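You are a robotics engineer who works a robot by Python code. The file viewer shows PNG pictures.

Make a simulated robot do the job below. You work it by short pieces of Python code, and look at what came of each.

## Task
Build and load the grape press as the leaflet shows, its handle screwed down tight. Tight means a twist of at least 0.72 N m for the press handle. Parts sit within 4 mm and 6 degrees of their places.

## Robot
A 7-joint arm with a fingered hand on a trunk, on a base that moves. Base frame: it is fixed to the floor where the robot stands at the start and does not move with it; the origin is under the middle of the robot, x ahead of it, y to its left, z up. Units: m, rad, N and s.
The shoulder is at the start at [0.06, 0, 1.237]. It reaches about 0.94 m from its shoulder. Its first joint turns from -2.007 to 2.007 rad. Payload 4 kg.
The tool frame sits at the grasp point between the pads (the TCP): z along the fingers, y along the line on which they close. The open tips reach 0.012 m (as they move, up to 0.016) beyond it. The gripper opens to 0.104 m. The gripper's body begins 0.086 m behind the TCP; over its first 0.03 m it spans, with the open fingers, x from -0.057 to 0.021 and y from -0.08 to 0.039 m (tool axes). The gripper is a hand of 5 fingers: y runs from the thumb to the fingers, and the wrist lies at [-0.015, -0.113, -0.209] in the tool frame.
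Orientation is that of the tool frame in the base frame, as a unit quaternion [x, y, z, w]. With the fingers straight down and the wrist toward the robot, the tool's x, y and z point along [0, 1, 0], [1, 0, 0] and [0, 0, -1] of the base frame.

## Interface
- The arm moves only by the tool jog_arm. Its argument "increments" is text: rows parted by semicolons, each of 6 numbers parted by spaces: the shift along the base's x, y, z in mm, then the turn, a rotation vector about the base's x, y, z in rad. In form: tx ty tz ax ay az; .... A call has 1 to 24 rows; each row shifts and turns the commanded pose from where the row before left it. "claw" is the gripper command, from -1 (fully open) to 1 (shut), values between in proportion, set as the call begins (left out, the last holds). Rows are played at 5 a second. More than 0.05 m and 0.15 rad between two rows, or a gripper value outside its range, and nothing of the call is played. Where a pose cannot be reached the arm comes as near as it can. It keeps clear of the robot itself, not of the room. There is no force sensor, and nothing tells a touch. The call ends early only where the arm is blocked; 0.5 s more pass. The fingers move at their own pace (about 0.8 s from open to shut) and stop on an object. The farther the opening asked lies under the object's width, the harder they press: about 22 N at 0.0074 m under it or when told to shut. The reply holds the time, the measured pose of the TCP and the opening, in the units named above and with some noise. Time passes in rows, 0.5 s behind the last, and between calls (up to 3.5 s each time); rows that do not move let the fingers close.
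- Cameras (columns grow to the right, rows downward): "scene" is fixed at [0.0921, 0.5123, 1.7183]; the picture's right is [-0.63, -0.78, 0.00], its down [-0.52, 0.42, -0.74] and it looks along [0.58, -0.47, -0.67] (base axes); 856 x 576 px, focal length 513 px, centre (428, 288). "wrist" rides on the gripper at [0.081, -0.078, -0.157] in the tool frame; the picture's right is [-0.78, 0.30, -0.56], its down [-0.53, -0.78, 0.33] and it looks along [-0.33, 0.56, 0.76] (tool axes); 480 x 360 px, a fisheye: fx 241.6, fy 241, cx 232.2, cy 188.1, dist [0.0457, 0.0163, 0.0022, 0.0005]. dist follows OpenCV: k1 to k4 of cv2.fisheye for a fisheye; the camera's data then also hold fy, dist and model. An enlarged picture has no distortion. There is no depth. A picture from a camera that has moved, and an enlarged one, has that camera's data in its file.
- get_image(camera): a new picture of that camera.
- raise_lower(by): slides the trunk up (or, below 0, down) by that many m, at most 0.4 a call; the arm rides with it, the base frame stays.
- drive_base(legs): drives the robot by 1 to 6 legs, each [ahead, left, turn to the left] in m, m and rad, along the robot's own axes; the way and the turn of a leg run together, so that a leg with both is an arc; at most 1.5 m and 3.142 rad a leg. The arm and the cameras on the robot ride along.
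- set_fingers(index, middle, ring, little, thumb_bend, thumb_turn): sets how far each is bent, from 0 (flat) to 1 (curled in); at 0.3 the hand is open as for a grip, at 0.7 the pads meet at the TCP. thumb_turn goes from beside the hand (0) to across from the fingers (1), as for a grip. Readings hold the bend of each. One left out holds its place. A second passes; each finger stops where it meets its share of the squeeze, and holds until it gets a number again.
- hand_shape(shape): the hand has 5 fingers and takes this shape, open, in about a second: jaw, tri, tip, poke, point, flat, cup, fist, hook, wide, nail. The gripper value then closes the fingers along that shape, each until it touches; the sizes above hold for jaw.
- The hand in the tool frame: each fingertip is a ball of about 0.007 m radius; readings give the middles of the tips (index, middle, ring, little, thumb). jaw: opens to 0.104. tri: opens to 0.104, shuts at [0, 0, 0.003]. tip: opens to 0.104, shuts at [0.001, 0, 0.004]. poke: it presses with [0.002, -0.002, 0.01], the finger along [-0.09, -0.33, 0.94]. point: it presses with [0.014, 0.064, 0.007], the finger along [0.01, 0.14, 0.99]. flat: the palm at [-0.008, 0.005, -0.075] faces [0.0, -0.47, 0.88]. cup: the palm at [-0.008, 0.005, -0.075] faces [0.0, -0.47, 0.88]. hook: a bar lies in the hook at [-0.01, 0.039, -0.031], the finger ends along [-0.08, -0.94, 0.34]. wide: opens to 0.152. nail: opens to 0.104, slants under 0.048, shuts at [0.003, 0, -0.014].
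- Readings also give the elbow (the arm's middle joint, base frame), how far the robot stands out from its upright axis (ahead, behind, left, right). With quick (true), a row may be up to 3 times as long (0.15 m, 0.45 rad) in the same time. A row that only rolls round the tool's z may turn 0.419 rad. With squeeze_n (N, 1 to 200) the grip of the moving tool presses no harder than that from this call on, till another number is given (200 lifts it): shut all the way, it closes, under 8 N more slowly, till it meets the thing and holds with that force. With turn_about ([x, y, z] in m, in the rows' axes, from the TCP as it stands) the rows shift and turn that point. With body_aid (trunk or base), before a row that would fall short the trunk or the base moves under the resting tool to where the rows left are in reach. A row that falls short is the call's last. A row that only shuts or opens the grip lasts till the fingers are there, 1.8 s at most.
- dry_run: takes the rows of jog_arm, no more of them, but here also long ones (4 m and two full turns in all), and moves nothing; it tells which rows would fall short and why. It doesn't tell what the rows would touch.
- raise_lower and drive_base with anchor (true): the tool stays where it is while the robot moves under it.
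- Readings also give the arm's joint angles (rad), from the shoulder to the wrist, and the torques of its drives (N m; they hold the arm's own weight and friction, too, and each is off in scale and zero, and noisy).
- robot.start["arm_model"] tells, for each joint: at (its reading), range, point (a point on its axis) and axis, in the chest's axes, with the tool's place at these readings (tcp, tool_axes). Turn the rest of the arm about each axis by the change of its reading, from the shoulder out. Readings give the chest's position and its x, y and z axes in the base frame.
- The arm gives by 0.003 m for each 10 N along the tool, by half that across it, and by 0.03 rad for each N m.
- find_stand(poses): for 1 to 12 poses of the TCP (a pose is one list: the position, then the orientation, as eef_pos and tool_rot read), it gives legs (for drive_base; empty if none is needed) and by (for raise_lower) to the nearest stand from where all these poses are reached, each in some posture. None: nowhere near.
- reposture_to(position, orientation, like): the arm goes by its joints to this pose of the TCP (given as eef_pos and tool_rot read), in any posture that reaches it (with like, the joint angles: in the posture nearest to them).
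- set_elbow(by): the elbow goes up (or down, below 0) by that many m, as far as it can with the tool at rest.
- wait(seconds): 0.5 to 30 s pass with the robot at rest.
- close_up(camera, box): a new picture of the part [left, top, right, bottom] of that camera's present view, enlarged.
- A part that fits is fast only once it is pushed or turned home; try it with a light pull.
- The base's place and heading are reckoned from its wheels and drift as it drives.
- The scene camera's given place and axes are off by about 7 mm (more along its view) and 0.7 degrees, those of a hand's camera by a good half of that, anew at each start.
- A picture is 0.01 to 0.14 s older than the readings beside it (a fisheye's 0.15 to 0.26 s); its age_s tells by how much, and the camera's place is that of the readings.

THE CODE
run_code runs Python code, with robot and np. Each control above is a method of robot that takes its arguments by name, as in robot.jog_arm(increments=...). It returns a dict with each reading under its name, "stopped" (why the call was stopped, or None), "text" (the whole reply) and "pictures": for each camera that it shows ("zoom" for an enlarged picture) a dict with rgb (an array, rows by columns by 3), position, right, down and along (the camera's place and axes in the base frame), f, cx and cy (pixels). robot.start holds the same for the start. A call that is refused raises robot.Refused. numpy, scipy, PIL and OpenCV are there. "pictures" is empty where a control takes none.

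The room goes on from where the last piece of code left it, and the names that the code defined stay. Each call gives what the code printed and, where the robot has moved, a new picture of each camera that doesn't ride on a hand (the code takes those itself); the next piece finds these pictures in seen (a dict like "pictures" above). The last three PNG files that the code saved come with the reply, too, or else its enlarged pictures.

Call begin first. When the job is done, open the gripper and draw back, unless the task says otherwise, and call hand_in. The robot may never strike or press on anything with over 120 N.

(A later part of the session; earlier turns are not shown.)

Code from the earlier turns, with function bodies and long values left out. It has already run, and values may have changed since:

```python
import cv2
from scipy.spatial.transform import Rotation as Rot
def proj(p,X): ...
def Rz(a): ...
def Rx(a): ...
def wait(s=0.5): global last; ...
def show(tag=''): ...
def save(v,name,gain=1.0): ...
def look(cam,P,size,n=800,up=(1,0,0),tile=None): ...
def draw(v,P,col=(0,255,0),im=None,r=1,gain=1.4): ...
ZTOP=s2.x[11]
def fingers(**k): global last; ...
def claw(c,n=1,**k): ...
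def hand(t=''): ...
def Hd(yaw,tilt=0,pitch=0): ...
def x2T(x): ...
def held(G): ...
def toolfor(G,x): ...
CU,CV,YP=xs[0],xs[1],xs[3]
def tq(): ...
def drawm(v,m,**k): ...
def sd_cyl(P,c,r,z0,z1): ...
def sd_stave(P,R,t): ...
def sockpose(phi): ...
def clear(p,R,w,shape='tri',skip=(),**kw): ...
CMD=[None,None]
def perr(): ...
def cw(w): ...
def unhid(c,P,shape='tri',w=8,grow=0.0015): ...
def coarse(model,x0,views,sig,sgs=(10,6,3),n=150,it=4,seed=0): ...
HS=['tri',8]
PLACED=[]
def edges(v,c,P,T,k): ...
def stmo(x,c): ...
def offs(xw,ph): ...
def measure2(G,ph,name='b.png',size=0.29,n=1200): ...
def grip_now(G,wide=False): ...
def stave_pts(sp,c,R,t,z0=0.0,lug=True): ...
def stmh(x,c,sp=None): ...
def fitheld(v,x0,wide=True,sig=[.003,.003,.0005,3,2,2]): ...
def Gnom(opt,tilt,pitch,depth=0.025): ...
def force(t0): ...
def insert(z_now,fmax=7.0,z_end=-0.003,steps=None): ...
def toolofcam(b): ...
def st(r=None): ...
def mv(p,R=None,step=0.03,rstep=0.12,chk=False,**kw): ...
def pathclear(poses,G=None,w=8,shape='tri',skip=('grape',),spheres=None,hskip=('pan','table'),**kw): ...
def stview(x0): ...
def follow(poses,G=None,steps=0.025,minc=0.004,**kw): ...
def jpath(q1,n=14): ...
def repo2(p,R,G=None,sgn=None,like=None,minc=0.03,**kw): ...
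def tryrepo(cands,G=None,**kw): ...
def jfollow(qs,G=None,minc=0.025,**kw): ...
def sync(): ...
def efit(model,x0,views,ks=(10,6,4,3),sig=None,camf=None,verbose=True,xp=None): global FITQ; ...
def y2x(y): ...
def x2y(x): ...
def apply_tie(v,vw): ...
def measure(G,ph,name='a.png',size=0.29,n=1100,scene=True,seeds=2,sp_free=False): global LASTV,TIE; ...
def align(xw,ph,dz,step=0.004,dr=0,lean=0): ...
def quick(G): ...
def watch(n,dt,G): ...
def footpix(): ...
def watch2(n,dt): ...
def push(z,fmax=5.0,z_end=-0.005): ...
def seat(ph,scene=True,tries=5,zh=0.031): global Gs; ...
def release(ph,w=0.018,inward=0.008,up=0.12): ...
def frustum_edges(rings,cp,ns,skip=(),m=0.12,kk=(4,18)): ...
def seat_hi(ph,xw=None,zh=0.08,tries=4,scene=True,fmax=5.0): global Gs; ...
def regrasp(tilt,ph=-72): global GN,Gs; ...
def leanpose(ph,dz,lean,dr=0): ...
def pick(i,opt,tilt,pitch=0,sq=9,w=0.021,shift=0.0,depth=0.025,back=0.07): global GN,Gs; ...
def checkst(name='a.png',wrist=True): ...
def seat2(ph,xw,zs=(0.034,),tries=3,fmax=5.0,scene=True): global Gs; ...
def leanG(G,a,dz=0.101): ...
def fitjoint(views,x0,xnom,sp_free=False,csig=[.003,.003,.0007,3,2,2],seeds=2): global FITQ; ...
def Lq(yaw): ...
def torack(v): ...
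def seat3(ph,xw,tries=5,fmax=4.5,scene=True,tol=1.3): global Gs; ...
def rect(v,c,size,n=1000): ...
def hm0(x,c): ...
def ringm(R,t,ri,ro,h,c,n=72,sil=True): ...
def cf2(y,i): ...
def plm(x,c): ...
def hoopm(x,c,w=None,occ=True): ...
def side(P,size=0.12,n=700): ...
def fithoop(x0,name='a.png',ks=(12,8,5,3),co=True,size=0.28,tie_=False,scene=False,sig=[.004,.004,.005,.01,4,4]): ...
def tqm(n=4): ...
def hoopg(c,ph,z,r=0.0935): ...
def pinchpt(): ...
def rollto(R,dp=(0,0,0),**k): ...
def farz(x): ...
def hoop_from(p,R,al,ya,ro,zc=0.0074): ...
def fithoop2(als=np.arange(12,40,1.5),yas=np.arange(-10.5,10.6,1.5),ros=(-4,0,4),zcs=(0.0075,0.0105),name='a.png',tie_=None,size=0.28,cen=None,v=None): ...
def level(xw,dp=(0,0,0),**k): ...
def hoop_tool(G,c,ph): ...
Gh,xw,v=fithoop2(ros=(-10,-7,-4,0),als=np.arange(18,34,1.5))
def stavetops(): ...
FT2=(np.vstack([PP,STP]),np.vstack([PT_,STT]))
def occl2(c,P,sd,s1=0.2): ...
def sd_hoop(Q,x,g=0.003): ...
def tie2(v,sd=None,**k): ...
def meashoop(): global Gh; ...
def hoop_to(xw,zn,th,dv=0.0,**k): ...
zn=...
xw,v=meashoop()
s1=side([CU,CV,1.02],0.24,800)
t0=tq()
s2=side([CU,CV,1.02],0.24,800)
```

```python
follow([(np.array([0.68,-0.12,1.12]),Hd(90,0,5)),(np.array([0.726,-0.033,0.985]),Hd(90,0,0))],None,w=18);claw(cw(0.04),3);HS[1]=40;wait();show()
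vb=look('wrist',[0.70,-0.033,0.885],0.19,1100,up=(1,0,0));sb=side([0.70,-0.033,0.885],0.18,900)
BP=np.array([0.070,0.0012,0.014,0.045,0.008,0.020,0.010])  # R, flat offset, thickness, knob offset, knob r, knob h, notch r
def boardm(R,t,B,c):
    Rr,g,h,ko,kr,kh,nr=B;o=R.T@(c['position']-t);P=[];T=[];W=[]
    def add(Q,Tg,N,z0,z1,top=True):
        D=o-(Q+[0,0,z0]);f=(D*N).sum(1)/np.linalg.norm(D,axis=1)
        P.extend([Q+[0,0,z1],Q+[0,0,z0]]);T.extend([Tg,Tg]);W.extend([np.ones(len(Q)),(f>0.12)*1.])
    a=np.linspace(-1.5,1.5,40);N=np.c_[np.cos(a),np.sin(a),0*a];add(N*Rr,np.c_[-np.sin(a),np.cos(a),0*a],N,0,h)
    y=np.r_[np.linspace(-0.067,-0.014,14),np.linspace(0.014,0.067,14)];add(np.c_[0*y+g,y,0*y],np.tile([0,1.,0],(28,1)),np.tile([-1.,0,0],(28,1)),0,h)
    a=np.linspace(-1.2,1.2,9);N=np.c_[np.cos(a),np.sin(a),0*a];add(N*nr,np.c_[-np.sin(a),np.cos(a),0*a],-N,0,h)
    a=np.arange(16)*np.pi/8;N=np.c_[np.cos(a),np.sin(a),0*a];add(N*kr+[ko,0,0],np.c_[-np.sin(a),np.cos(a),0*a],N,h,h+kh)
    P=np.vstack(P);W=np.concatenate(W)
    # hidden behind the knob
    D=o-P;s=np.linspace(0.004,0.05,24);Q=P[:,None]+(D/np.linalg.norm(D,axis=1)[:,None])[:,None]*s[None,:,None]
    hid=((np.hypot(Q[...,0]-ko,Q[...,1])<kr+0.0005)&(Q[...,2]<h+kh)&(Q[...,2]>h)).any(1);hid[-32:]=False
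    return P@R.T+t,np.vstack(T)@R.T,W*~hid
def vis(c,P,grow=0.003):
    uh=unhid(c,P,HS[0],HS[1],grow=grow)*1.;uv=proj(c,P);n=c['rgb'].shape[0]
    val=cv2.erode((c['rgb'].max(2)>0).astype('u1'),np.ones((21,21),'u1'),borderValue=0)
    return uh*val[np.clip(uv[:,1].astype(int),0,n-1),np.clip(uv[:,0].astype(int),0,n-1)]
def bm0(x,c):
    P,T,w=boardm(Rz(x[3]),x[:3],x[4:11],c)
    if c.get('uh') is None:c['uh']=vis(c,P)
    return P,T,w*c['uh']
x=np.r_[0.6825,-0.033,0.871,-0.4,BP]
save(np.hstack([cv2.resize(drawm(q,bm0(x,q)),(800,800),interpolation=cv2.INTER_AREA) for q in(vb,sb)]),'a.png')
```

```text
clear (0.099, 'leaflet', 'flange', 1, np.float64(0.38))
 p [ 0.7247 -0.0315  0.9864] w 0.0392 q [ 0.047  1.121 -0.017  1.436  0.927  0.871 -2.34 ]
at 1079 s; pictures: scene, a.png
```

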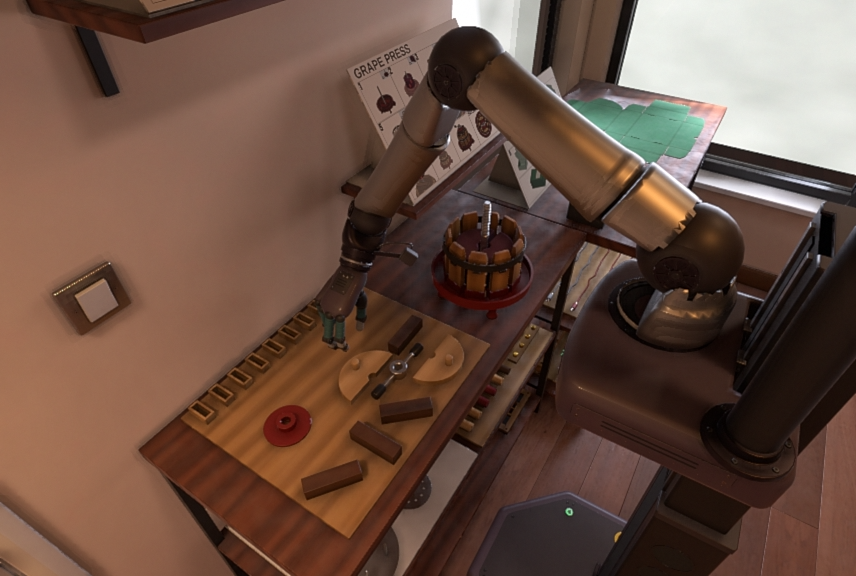

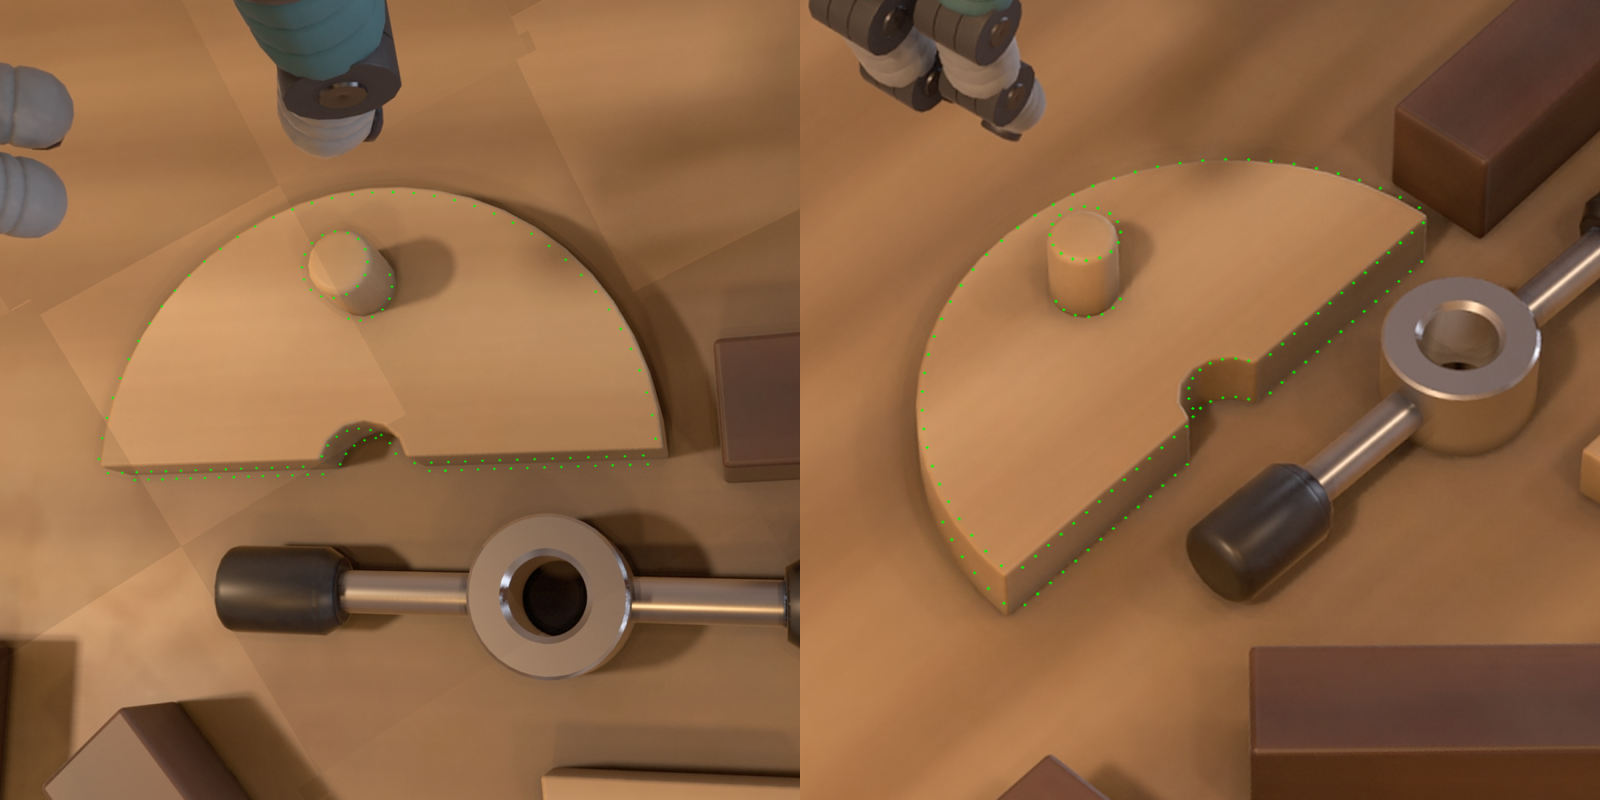

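```python
def camoff(views,k):
    def cf(y,i):
        if views[i]['cam']=='wrist':return views[i]
        c=dict(views[i]);c['position']=c['position']+y[k]*c['right']+y[k+1]*c['down'];return c
    return cf
views=[vb,sb];cf=camoff(views,11)
xb=efit(bm0,np.r_[x,0,0],views,ks=(14,9,5,3),camf=cf,sig=[.005,.005,.002,2,.0005,.002,.002,.002,.001,.003,.002,.002,.002]);print(xb)
save(np.hstack([cv2.resize(drawm(cf(xb,i),bm0(xb,cf(xb,i))),(800,800),interpolation=cv2.INTER_AREA) for i in(0,1)]),'a.png')
```

```text
fit med px, inl, n 0.46 0.91 271
[ 0.6831 -0.0342  0.8691 -0.504   0.0706  0.0021  0.0157  0.0451  0.0078  0.0195  0.0111  0.001  -0.0015]
at 1079 s; pictures: a.png
```

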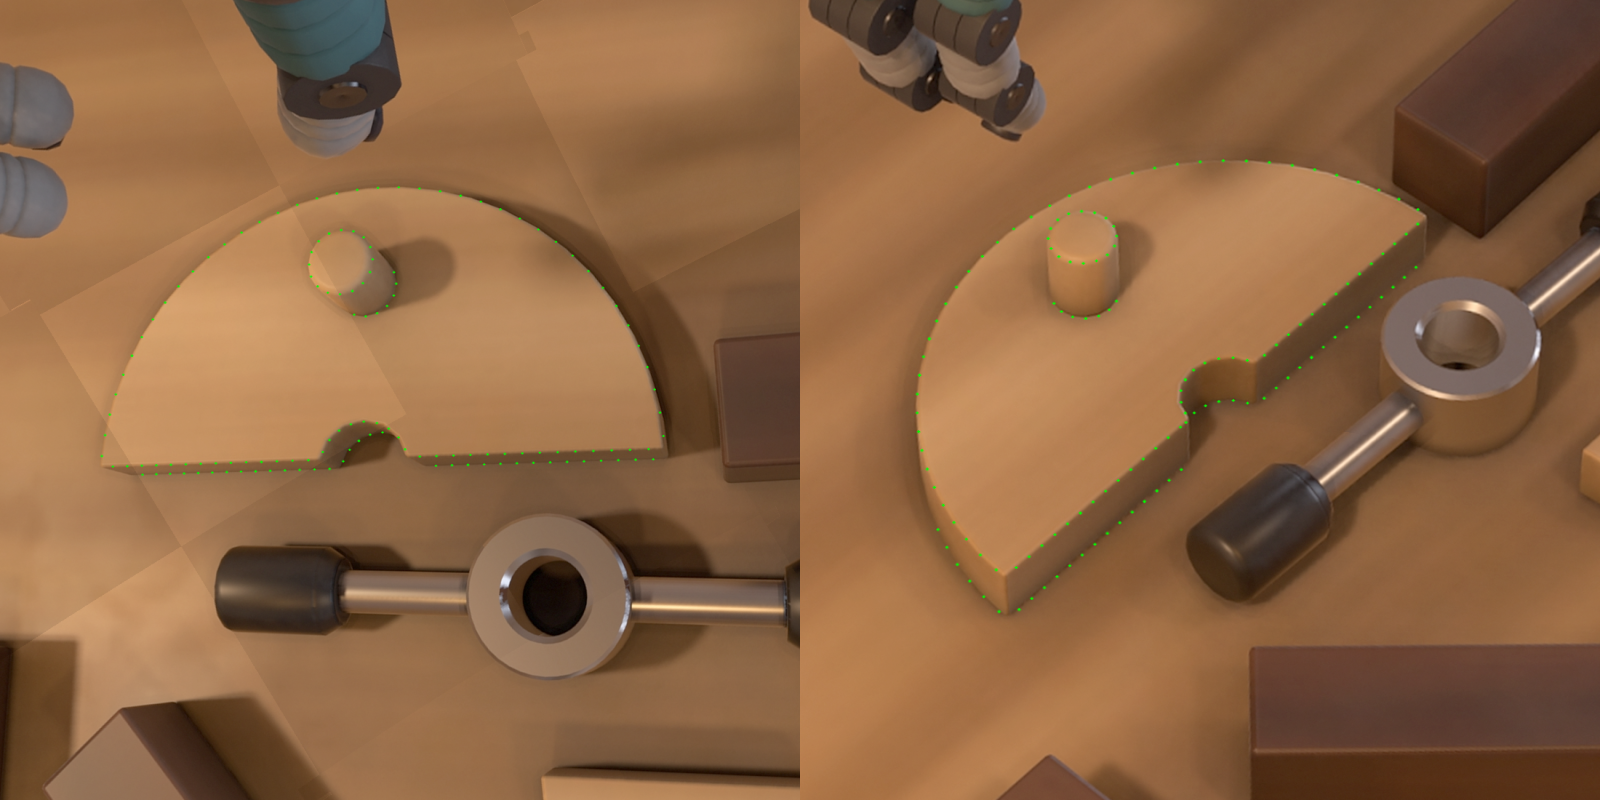

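```python
BP=np.array([0.070,0.0018,0.015,0.045,0.008,0.020,0.011])
def bm(x,c):
    P,T,w=boardm(*x2T(x),BP,c)
    if c.get('uh') is None:
        c['uh']=vis(c,P,0.002)
        if c.get('sd') is not None:c['uh']=c['uh']*occl2(c,P,c['sd'])
    return P,T,w*c['uh']
def locate(model,x0,size,name='a.png',sig=[.003,.003,.002,2,.05,.05],cen=None,co=True,up=(1,0,0),sd=None,tie_=False,n=1000,csig=None):
    x0=np.array(x0,float);v=look('wrist',x0[:3] if cen is None else cen,size,n,up=up);v['sd']=sd
    if tie_:tie_(v)
    x=coarse(model,x0,[v],csig or sig,sgs=(10,6,3)) if co else x0
    v['uh']=None;x=efit(model,x,[v],ks=(6,4,3),sig=np.array(sig)*2,xp=x0,verbose=False)
    print('located',x.round(4),'d',((x-x0)*[1e3,1e3,1e3,1,1,1]).round(1),FITQ,'perr',perr()[:3]);save(drawm(v,model(x,v)),name);return x,v
kn=lambda x:x2T(x)[1]+x2T(x)[0]@[0.045,0,0.015+0.0105]
xB=np.r_[xb[:2],0.870,xb[3],0,0];Rh=Hd(90+xB[3]);claw(cw(0.030),2);HS[1]=30
mv(kn(xB)+[0,0,0.035],Rh,step=0.015);wait()
xB,v=locate(bm,xB,0.19,cen=xB[:3]+[0.02,0,0.015]);assert FITQ[1]>0.75
pg=kn(xB)+[0,0,0.0035]-perr()[:3]/1000*0.7
t0=tq();mv(pg,step=0.006);print(force(t0).round(1),perr());claw(1,4,squeeze_n=9);wait();hand();HS[1]=10
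s1=side(pg,0.07,600);p,R=st();GB0=(R.T@x2T(xB)[0],R.T@(xB[:3]-p))
mv(CMD[0]+[0,0,0.015],step=0.004);wait();hand()
xw,v=locate(bm,held(GB0),0.19,cen=held(GB0)[:3]+[0.02,0,0.015],sig=[.002,.002,.002,3,3,3])
save(np.hstack([s1['rgb'],side(st()[0]+[0,0,-0.01],0.15,600)['rgb']]),'b.png',1.3)
```

```text
located [ 0.6828 -0.0339  0.8705 -0.4842  0.0346  0.1774] d [-0.3  0.3  0.5  0.   0.   0.2] (0.47, 0.9, 115) perr [-0.85  0.66  0.29]
[-0.4 -0.5  1.4] [ 0.33  1.89  2.18 -0.14 -0.02  0.27]
 w 0.0079 bend [0.66, 0.7, 1.0, 1.0, 0.66, 1.0] tips [[9, 10, 3], [-9, 7, 3], [-25, -7, -64], [-36, -6, -70], [0, -13, 2]]
 w 0.0083 bend [0.67, 0.7, 1.0, 1.0, 0.66, 1.0] tips [[10, 11, 4], [-9, 7, 3], [-25, -4, -66], [-37, -5, -71], [-1, -12, 2]]
located [ 0.6839 -0.0402  0.8847  6.5075 -1.0437 -3.5082] d [ 1.5 -4.  -1.1  6.9 -1.1 -3.8] (0.2, 0.92, 107) perr [-0.24  0.43  2.34]
at 1088 s; pictures: scene, a.png, b.png
```

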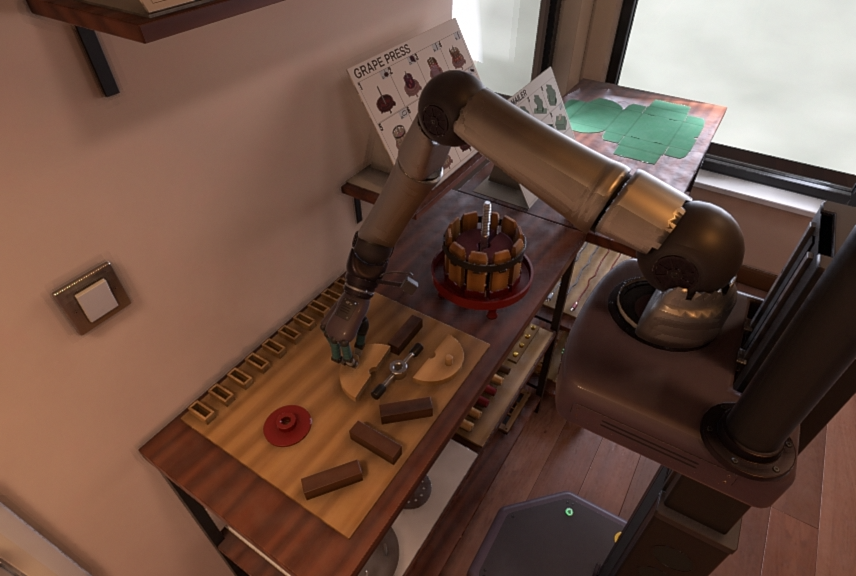

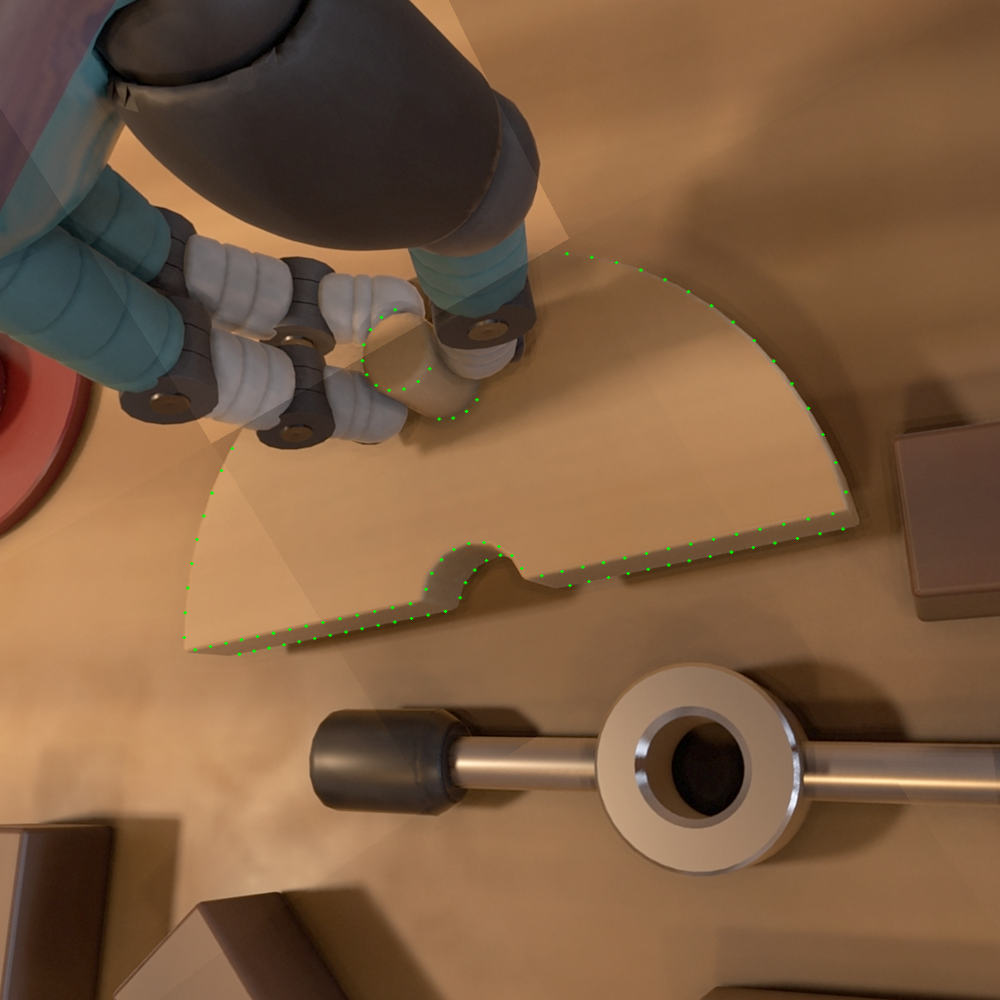

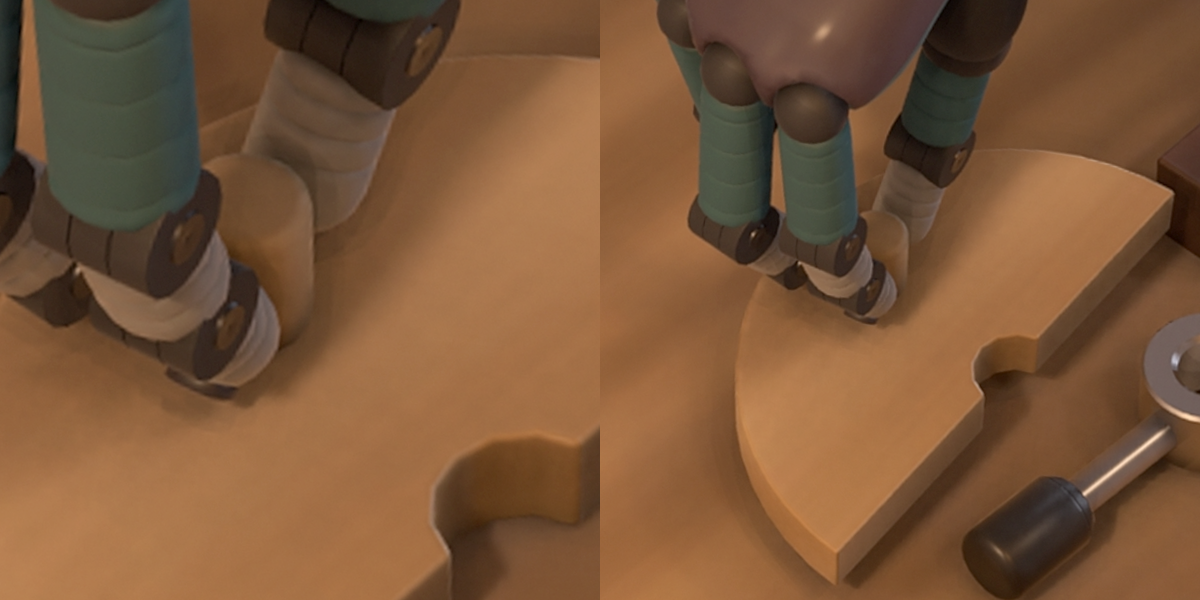

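```python
def toG(x,v):
    p,R=v['tool'];Ro,t=x2T(x);return R.T@Ro,R.T@(t-p)
GB=toG(xw,v)
g=np.array([(x_,y_) for x_ in np.arange(0.01,0.064,0.009) for y_ in np.arange(-0.063,0.064,0.009) if 0.019<np.hypot(x_,y_)<0.0635]);BOS=np.c_[g,0*g[:,0]+0.0075,0*g[:,0]+0.008]
ZG=0.996
def boardx(side_,z,dr=0):
    yaw=YP+(0 if side_=='far' else 180);return np.r_[np.array([CU,CV,z])+Rz(yaw)@[dr,0,0],yaw,0,0]
def sd_board(Q,x,g=0.003):
    R,t=x2T(x);q=(Q-t)@R;return np.maximum.reduce([np.hypot(q[:,0],q[:,1])-0.07,0.0018-q[:,0],np.abs(q[:,2]-0.0075)-0.0075])-g
def sd_press(Q,g=0.001):
    d=sd_cyl(Q,[CU,CV],0.0085,0.9,ZTOP)
    for ph in PLACED:d=np.minimum(d,sd_stave(Q,*sockpose(ph)))
    return d-g
HOOPX=np.array([CU,CV,0.996,0,0,0])
def offx(xw,xt):
    Ra,ta=x2T(xw);Rb,tb=x2T(xt);return np.r_[(ta-tb)*1000,np.degrees(Rot.from_matrix(Ra@Rb.T).as_rotvec())]
def meas(model,G,xt,sdp,size=0.30,cen=None,sig=[.002,.002,.002,3,3,3],extra=None,name='a.png',co=True,n=1100):
    x0=held(G);ex=(lambda Q:np.ones(len(Q))) if extra is None else extra
    xw,v=locate(model,x0,size,name,sig,cen=np.array([CU,CV,1.01]) if cen is None else cen,co=co,n=n,sd=lambda Q:np.minimum(sd_press(Q),ex(Q)),
        tie_=lambda v:tie2(v,lambda Q:np.minimum.reduce([sdp(Q,x0),sd_hoop(Q,HOOPX),ex(Q)])))
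    e=offx(xw,xt);print('off',e.round(1))
    save(draw(v,np.vstack([FT2[0][v['pw']>0],(lambda m:m[0][m[2]>0])(model(xw,v))]),r=2),name);return toG(xw,v),xw,e
def moveto(G,xw,xt,**k):
    Ra,ta=x2T(xw);Rb,tb=x2T(xt);dR=Rb@Ra.T;arm=-(Ra@G[0].T)@G[1];mv(CMD[0]+(tb+dR@arm)-(ta+arm),dR@CMD[1],**k)
kwb=dict(w=10,spheres=BOS)
follow([(CMD[0]+[0,0,0.08],CMD[1]),toolfor(GB,boardx('far',1.13,0.0)+[0,0.2,0,0,0,0]),toolfor(GB,boardx('far',1.135,0.004)),toolfor(GB,boardx('far',1.10,0.005))],GB,steps=[0.02,0.025,0.025,0.01],minc=0.002,**kwb);wait();show();hand()
GB,xw,e=meas(bm,GB,boardx('far',ZG),sd_board,cen=[CU+0.01,CV,1.05])
```

```text
clear (0.0074, 'spindle', 'part', 3, np.float64(1.0))
mv err [ 0.57  3.49  2.96 -0.02 -0.18  0.32]
mv err [1.75 3.87 1.61 0.04 0.05 0.42]
 p [ 0.6842 -0.4054  1.1319] w 0.0069 q [ 0.611  1.093 -0.253  0.979  0.702  1.606 -2.372]
 w 0.0069 bend [0.67, 0.7, 1.0, 1.0, 0.66, 1.0] tips [[9, 10, 4], [-8, 6, 3], [-25, -4, -66], [-37, -5, -71], [0, -12, 4]]
tie [ 1.2  -1.8  -0.82] 0.03 0.53 0.86 162 score 1.73
located [ 0.6379 -0.4054  1.1037 -2.4791 -0.0567  2.6294] d [ 0.2  0.1  0.9 -2.6 -0.2  2.6] (0.41, 0.81, 108) perr [-0.34  2.43  2.75]
off [  4.9   2.1 107.7  -0.1   2.6  -2. ]
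at 1097 s; pictures: scene, a.png
```

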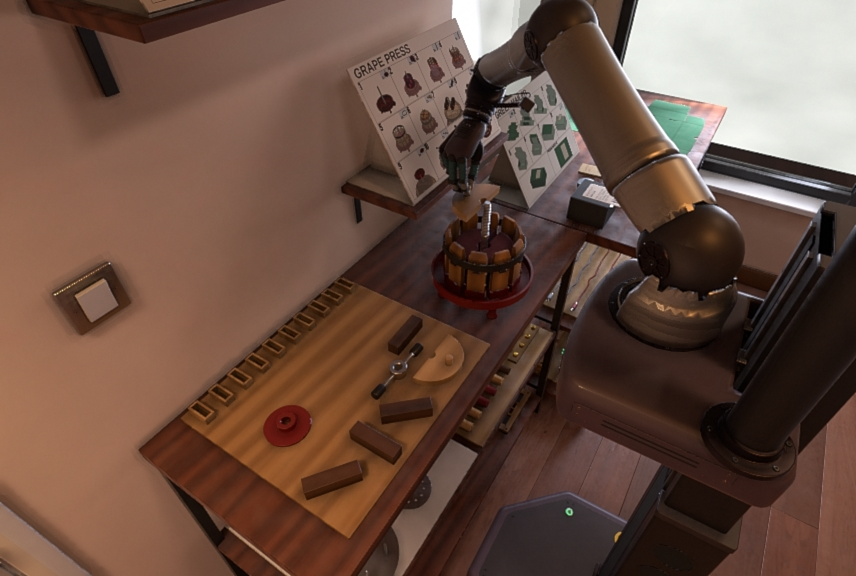

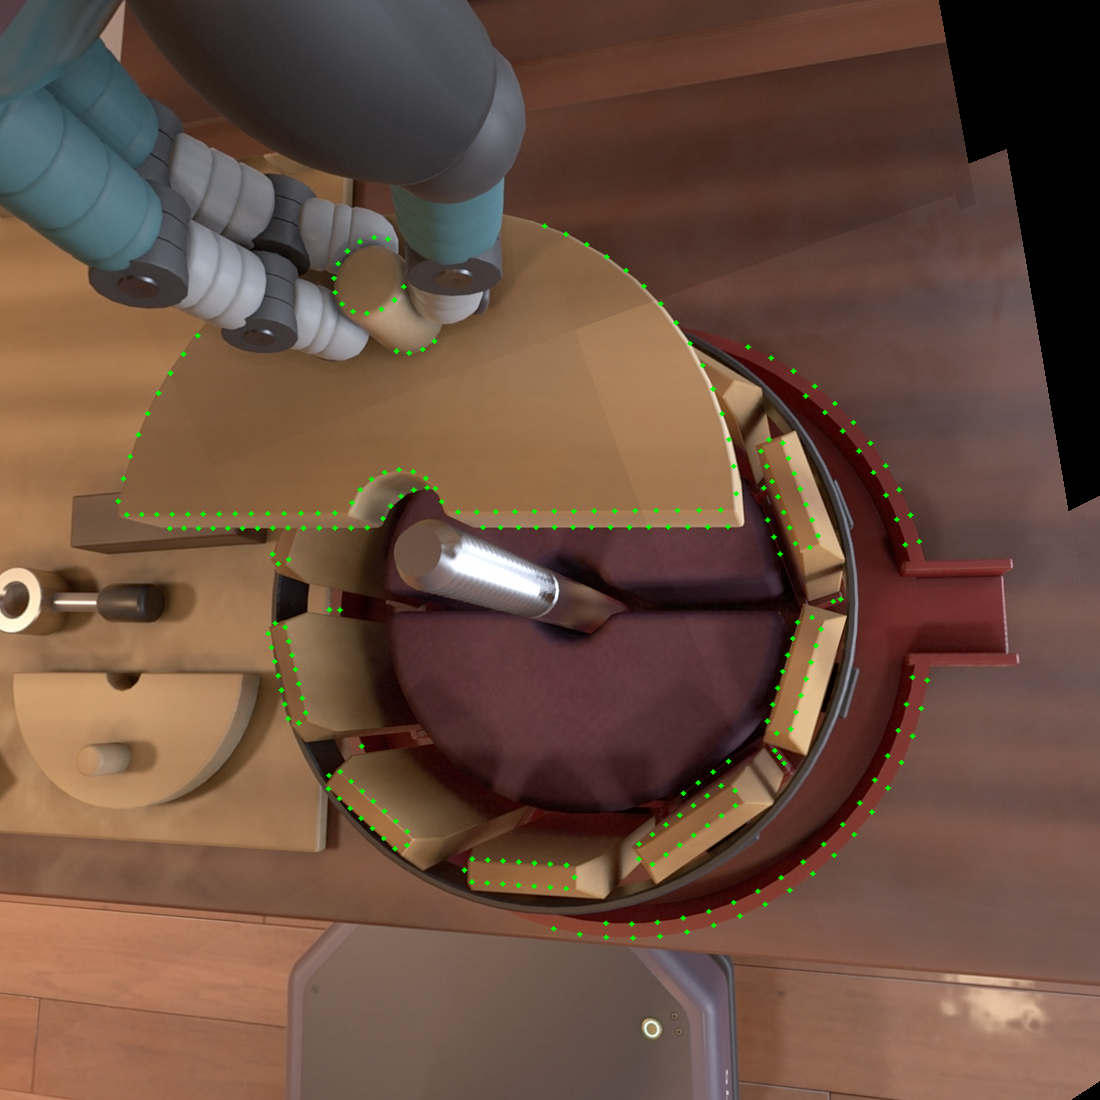

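```python
def locate(model,x0,size,name='a.png',sig=[.003,.003,.002,2,.05,.05],cen=None,co=True,up=(1,0,0),sd=None,tie_=False,n=1000,csig=None,scene=0,ssig=0.0008):
    x0=np.array(x0,float);v=look('wrist',x0[:3] if cen is None else cen,size,n,up=up);v['sd']=sd
    if tie_:tie_(v)
    x=coarse(model,x0,[v],csig or sig,sgs=(10,6,3)) if co else x0
    v['uh']=None;x=efit(model,x,[v],ks=(6,4,3),sig=np.array(sig)*2,xp=x0,verbose=False);global SV;SV=None
    if scene:
        s=look('scene',x[:3]+[0,0,0.01],scene,800,up=(0,0,1));s['sd']=sd;s['tool']=v['tool'];cf=camoff([v,s],6);q1=FITQ;x1=x.copy();model(x,s)
        y=efit(lambda y,c:model(y[:6],c),np.r_[x,0,0],[v,s],ks=(9,6,4,3),camf=cf,sig=np.r_[np.array(sig)*2,ssig,ssig],xp=np.r_[x0,0,0],verbose=False);x=y[:6];SV=cf(y,1)
        print(' wrist only',q1,'joint-wrist',((x-x1)*[1e3,1e3,1e3,1,1,1]).round(1),'cam',(y[6:]*1000).round(1))
    print('located',x.round(4),'d',((x-x0)*[1e3,1e3,1e3,1,1,1]).round(1),FITQ,'perr',perr()[:3]);save(drawm(v,model(x,v)),name);return x,v
def meas(model,G,xt,sdp,size=0.30,cen=None,sig=[.002,.002,.002,3,3,3],extra=None,name='a.png',co=True,n=1100,scene=0.18):
    x0=held(G);ex=(lambda Q:np.ones(len(Q))) if extra is None else extra
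    xw,v=locate(model,x0,size,name,sig,cen=np.array([CU,CV,1.01]) if cen is None else cen,co=co,n=n,sd=lambda Q:np.minimum.reduce([sd_press(Q),sd_hoop(Q,HOOPX,0.001),ex(Q)]),scene=scene,
        tie_=lambda v:tie2(v,lambda Q:np.minimum.reduce([sdp(Q,x0),sd_hoop(Q,HOOPX),ex(Q)])))
    e=offx(xw,xt);print('off',e.round(1))
    ims=[cv2.resize(draw(v,np.vstack([FT2[0][v['pw']>0],(lambda m:m[0][m[2]>0])(model(xw,v))]),r=2),(800,800),interpolation=cv2.INTER_AREA)]
    if SV is not None:ims.append(drawm(SV,model(xw,SV)))
    save(np.hstack(ims),name);global LV_;LV_=v;return toG(xw,v),xw,e
t0=tq();moveto(GB,xw,boardx('far',1.048,0.003),step=0.008);print(force(t0).round(1));wait()
GB,xw,e=meas(bm,GB,boardx('far',ZG),sd_board,cen=[CU+0.01,CV,1.03])
print(clear(*toolfor(GB,boardx('far',ZG)),10,'tri',placed=PLACED,skip=('grape',)),clear(*toolfor(GB,boardx('far',ZG)),24,'tri',placed=PLACED,skip=('grape',)))
```

```text
[0.2 0.1 0.5]
tie [-0.57  0.6  -1.26] 0.06 0.64 0.74 157 score 1.76
 wrist only (0.61, 0.83, 83) joint-wrist [ 0.5  0.  -1.7 -0.2  0.5 -2.5] cam [ 0.2 -1.6]
located [ 0.6358 -0.4081  1.0468 -0.6835  0.5773 -2.5527] d [-0.2  0.5 -2.7  0.1  0.8 -2.6] (0.23, 0.87, 173) perr [ 0.91 -0.65  3.44]
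off [ 2.8 -0.6 50.8  0.6 -2.6 -0.3]
(0.0016, 'st36', 'middle') (-0.0016, 'st36', 'middle')
at 1100 s; pictures: scene, a.png
```

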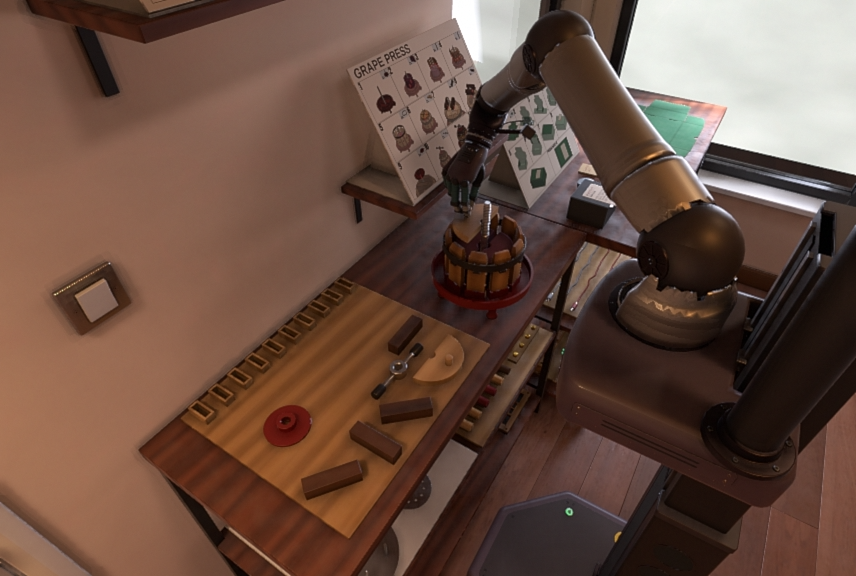

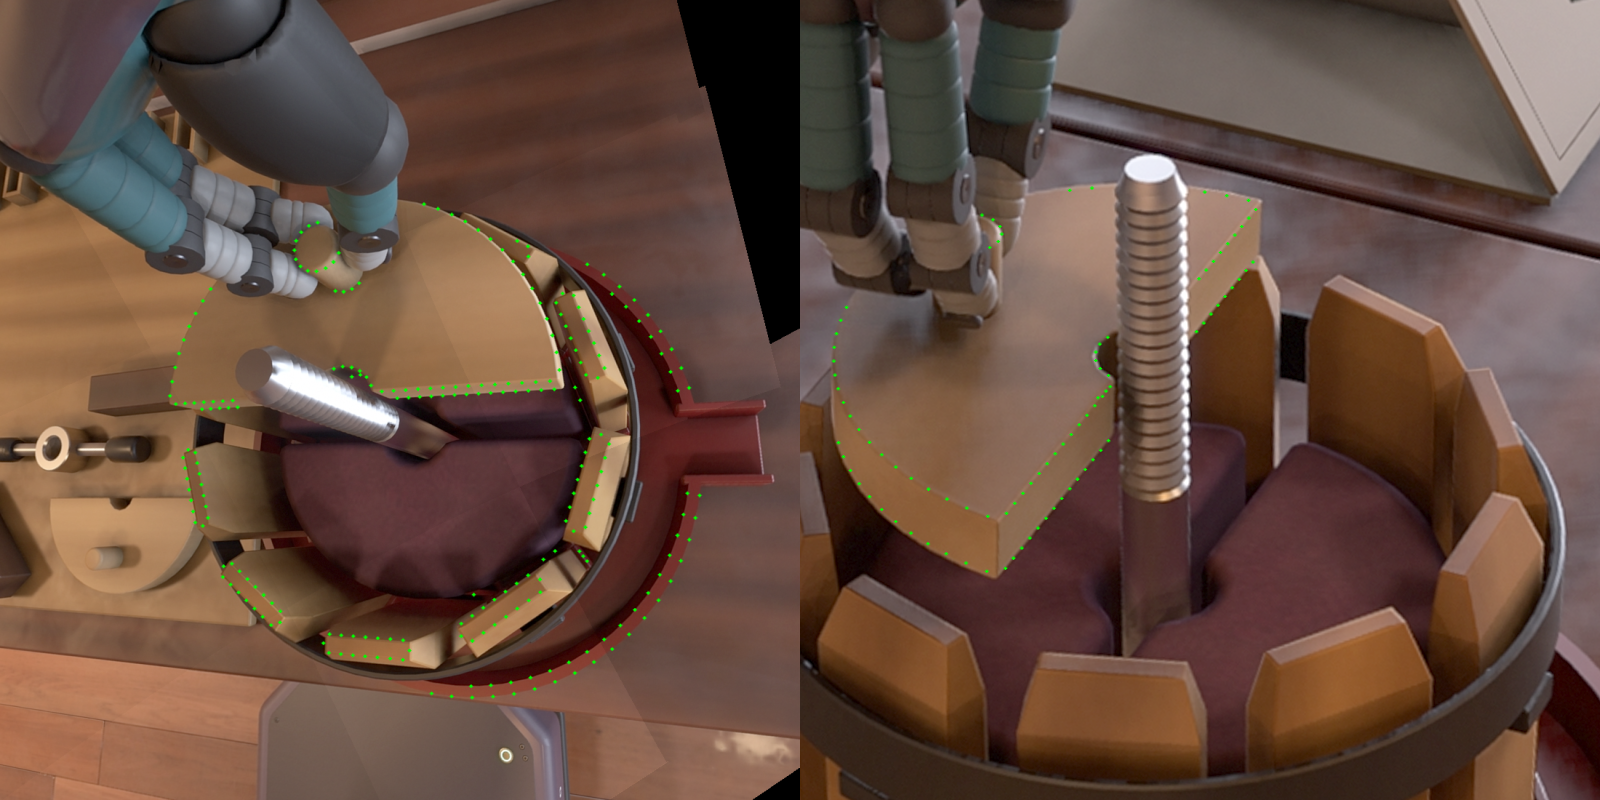

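```python
t0=tq();moveto(GB,xw,boardx('far',1.040,0.002),step=0.006);print(force(t0).round(1))
mv(CMD[0]+[-0.001,0,-0.022],step=0.005);print(force(t0).round(1));mv(CMD[0]+[0,0,-0.014],step=0.004);print(force(t0).round(1));wait()
GB,xw,e=meas(bm,GB,boardx('far',ZG),sd_board,cen=[CU+0.01,CV,1.01],co=False)
```

```text
[0.4 0.  0.3]
[-0.1 -0.1  1.1]
[ 0.1 -0.4 -0. ]
tie [ 0.41  0.1  -1.57] 0.05 0.5 0.7 153 score 1.53
 wrist only (0.25, 0.86, 76) joint-wrist [ 0.3 -0.2 -1.2 -0.5 -2.2  0. ] cam [ 0. -1.]
located [ 0.6338 -0.4072  1.0031 -0.8163  0.0097 -0.1684] d [ 0.4  0.2 -1.6 -0.1 -0.3  0.2] (0.33, 0.8, 141) perr [-0.48 -0.28  3.09]
off [ 0.8  0.3  7.1  0.  -0.2 -0.4]
at 1103 s; pictures: scene, a.png
```

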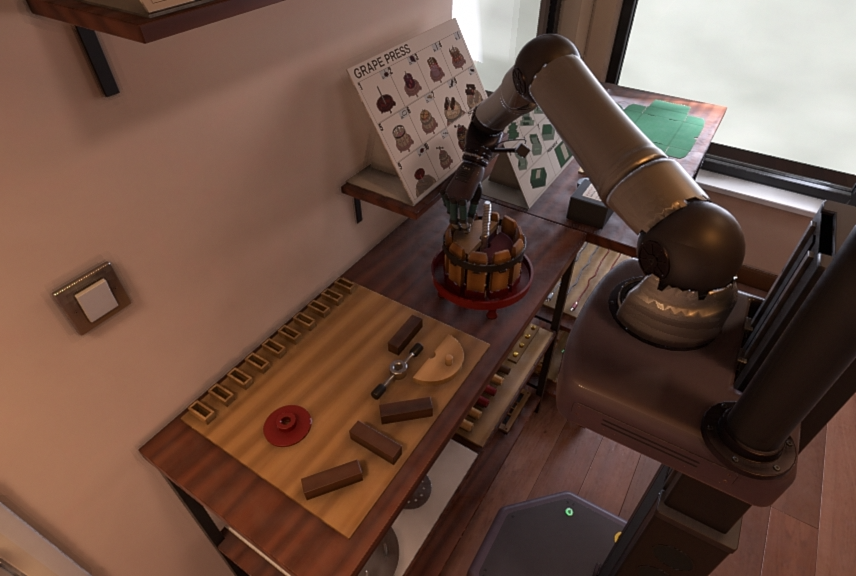

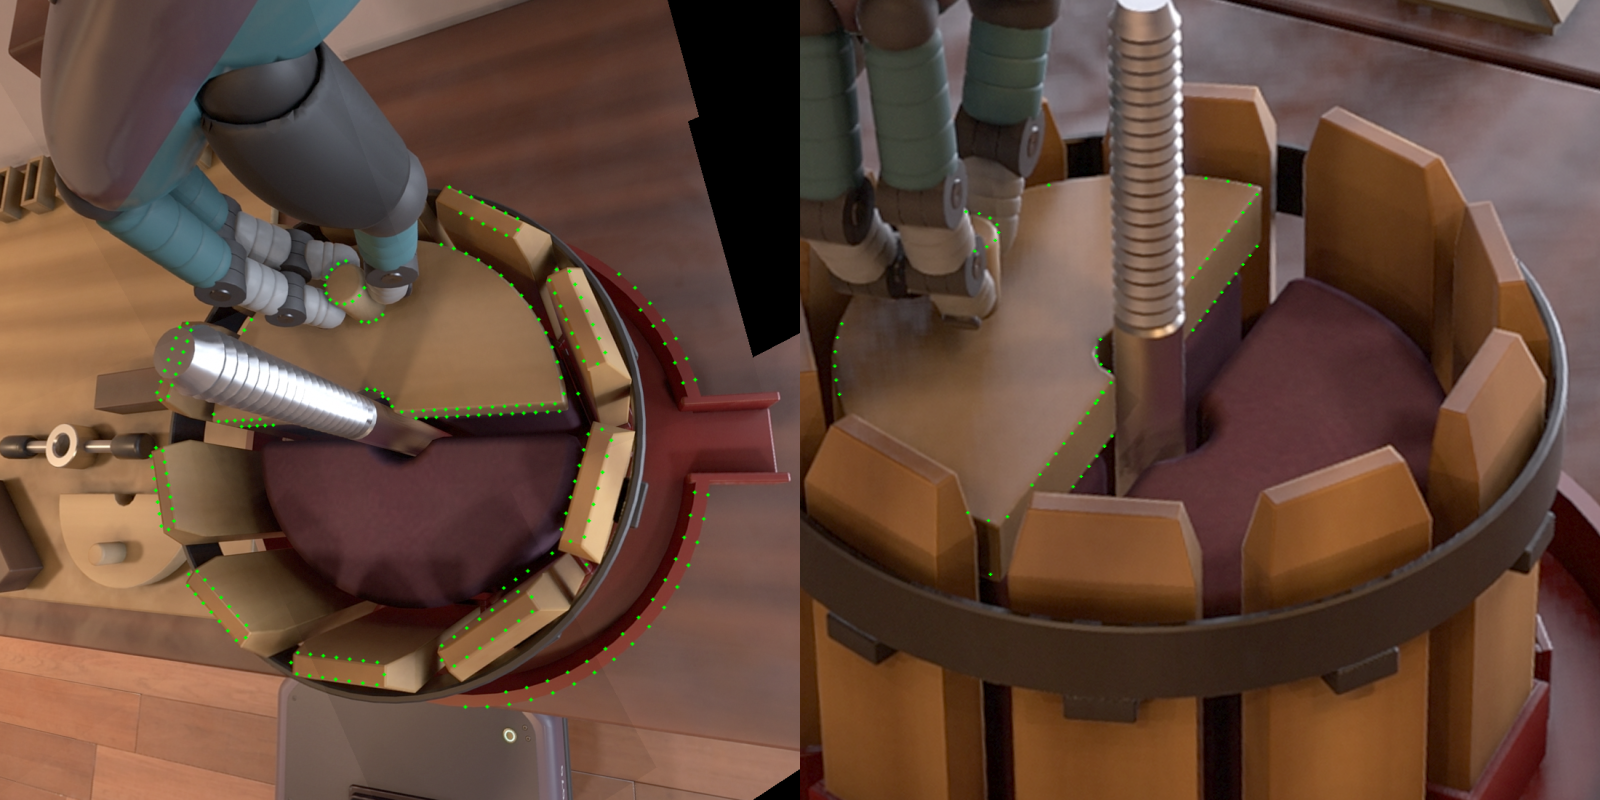

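```python
def touchdown(dz0,fmax=2.5,over=0.004,step=0.002):
    t0=tqm(2)[0];z=dz0;log=[]
    while z>-over:
        mv(CMD[0]+[0,0,-step]);z-=step;F=force(t0);log.append((round(z*1000,1),round(float(F[2]),1)))
        if F[2]>fmax and z<0.004:break
        if F[2]>2.5*fmax:break
    print('down',log);return z
mv(CMD[0]+[-0.0005,0,0]);z=touchdown(e[2]/1000)
GB,xw,e=meas(bm,GB,boardx('far',ZG),sd_board,cen=[CU+0.01,CV,1.01],co=False)
claw(cw(0.018),4);hand();HS[1]=18
t0=tq();mv(CMD[0]+[0,0,0.022],step=0.004);print(force(t0).round(1));mv(CMD[0]+[-0.003,0,0.05],step=0.012);wait()
def check(model,x0,xt,sdp,extra=None,cen=None,scene=0.2,size=0.28,name='b.png',co=False):
    p,R=st();Ro,t=x2T(x0);G=(R.T@Ro,R.T@(t-p));return meas(model,G,xt,sdp,size=size,cen=cen,sig=[.002,.002,.002,2,.3,.3],extra=extra,name=name,co=co,scene=scene)[1]
XB1=check(bm,np.r_[xw[:4],0,0],boardx('far',ZG),sd_board)
```

```text
mv err [ 0.05 -0.09  5.1   0.32 -0.18  0.  ]
down [(np.float64(5.1), 0.9), (np.float64(3.1), 0.3), (np.float64(1.1), 0.7), (np.float64(-0.9), 2.3), (np.float64(-2.9), 6.4)]
tie [ 0.09  1.02 -0.35] 0.04 0.56 0.71 163 score 1.57
 wrist only (0.19, 0.9, 78) joint-wrist [-0.   0.   0.  -0.1 -0.4  0.1] cam [ 0.1 -1. ]
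located [ 0.6333 -0.4062  0.9963 -0.5298  0.5546  0.2525] d [-0.   0.9 -0.3  0.3  0.5  0.4] (0.19, 0.87, 133) perr [ 0.05 -0.09  5.1 ]
off [ 0.4  1.2  0.3  0.6  0.3 -0.1]
 w 0.0175 bend [0.63, 0.67, 1.0, 1.0, 0.62, 1.0] tips [[10, 16, 4], [-8, 12, 3], [-25, -4, -66], [-37, -5, -71], [-1, -19, 3]]
[ 0.4 -0.1 -2.8]
tie [-0.21 -0.3  -2.08] -0.0 0.74 0.69 188 score 1.71
 wrist only (0.23, 0.89, 97) joint-wrist [ 0.2  0.  -0.5 -0.1 -0.2 -0.4] cam [-0.  -0.7]
located [ 0.6334 -0.4063  0.9964 -0.7189  0.1045 -0.2034] d [ 0.1 -0.1  0.  -0.2  0.1 -0.2] (0.39, 0.85, 172) perr [0.45 1.9  3.84]
off [ 0.4  1.2  0.4  0.1 -0.2 -0.3]
at 1113 s; pictures: scene, a.png, b.png
```

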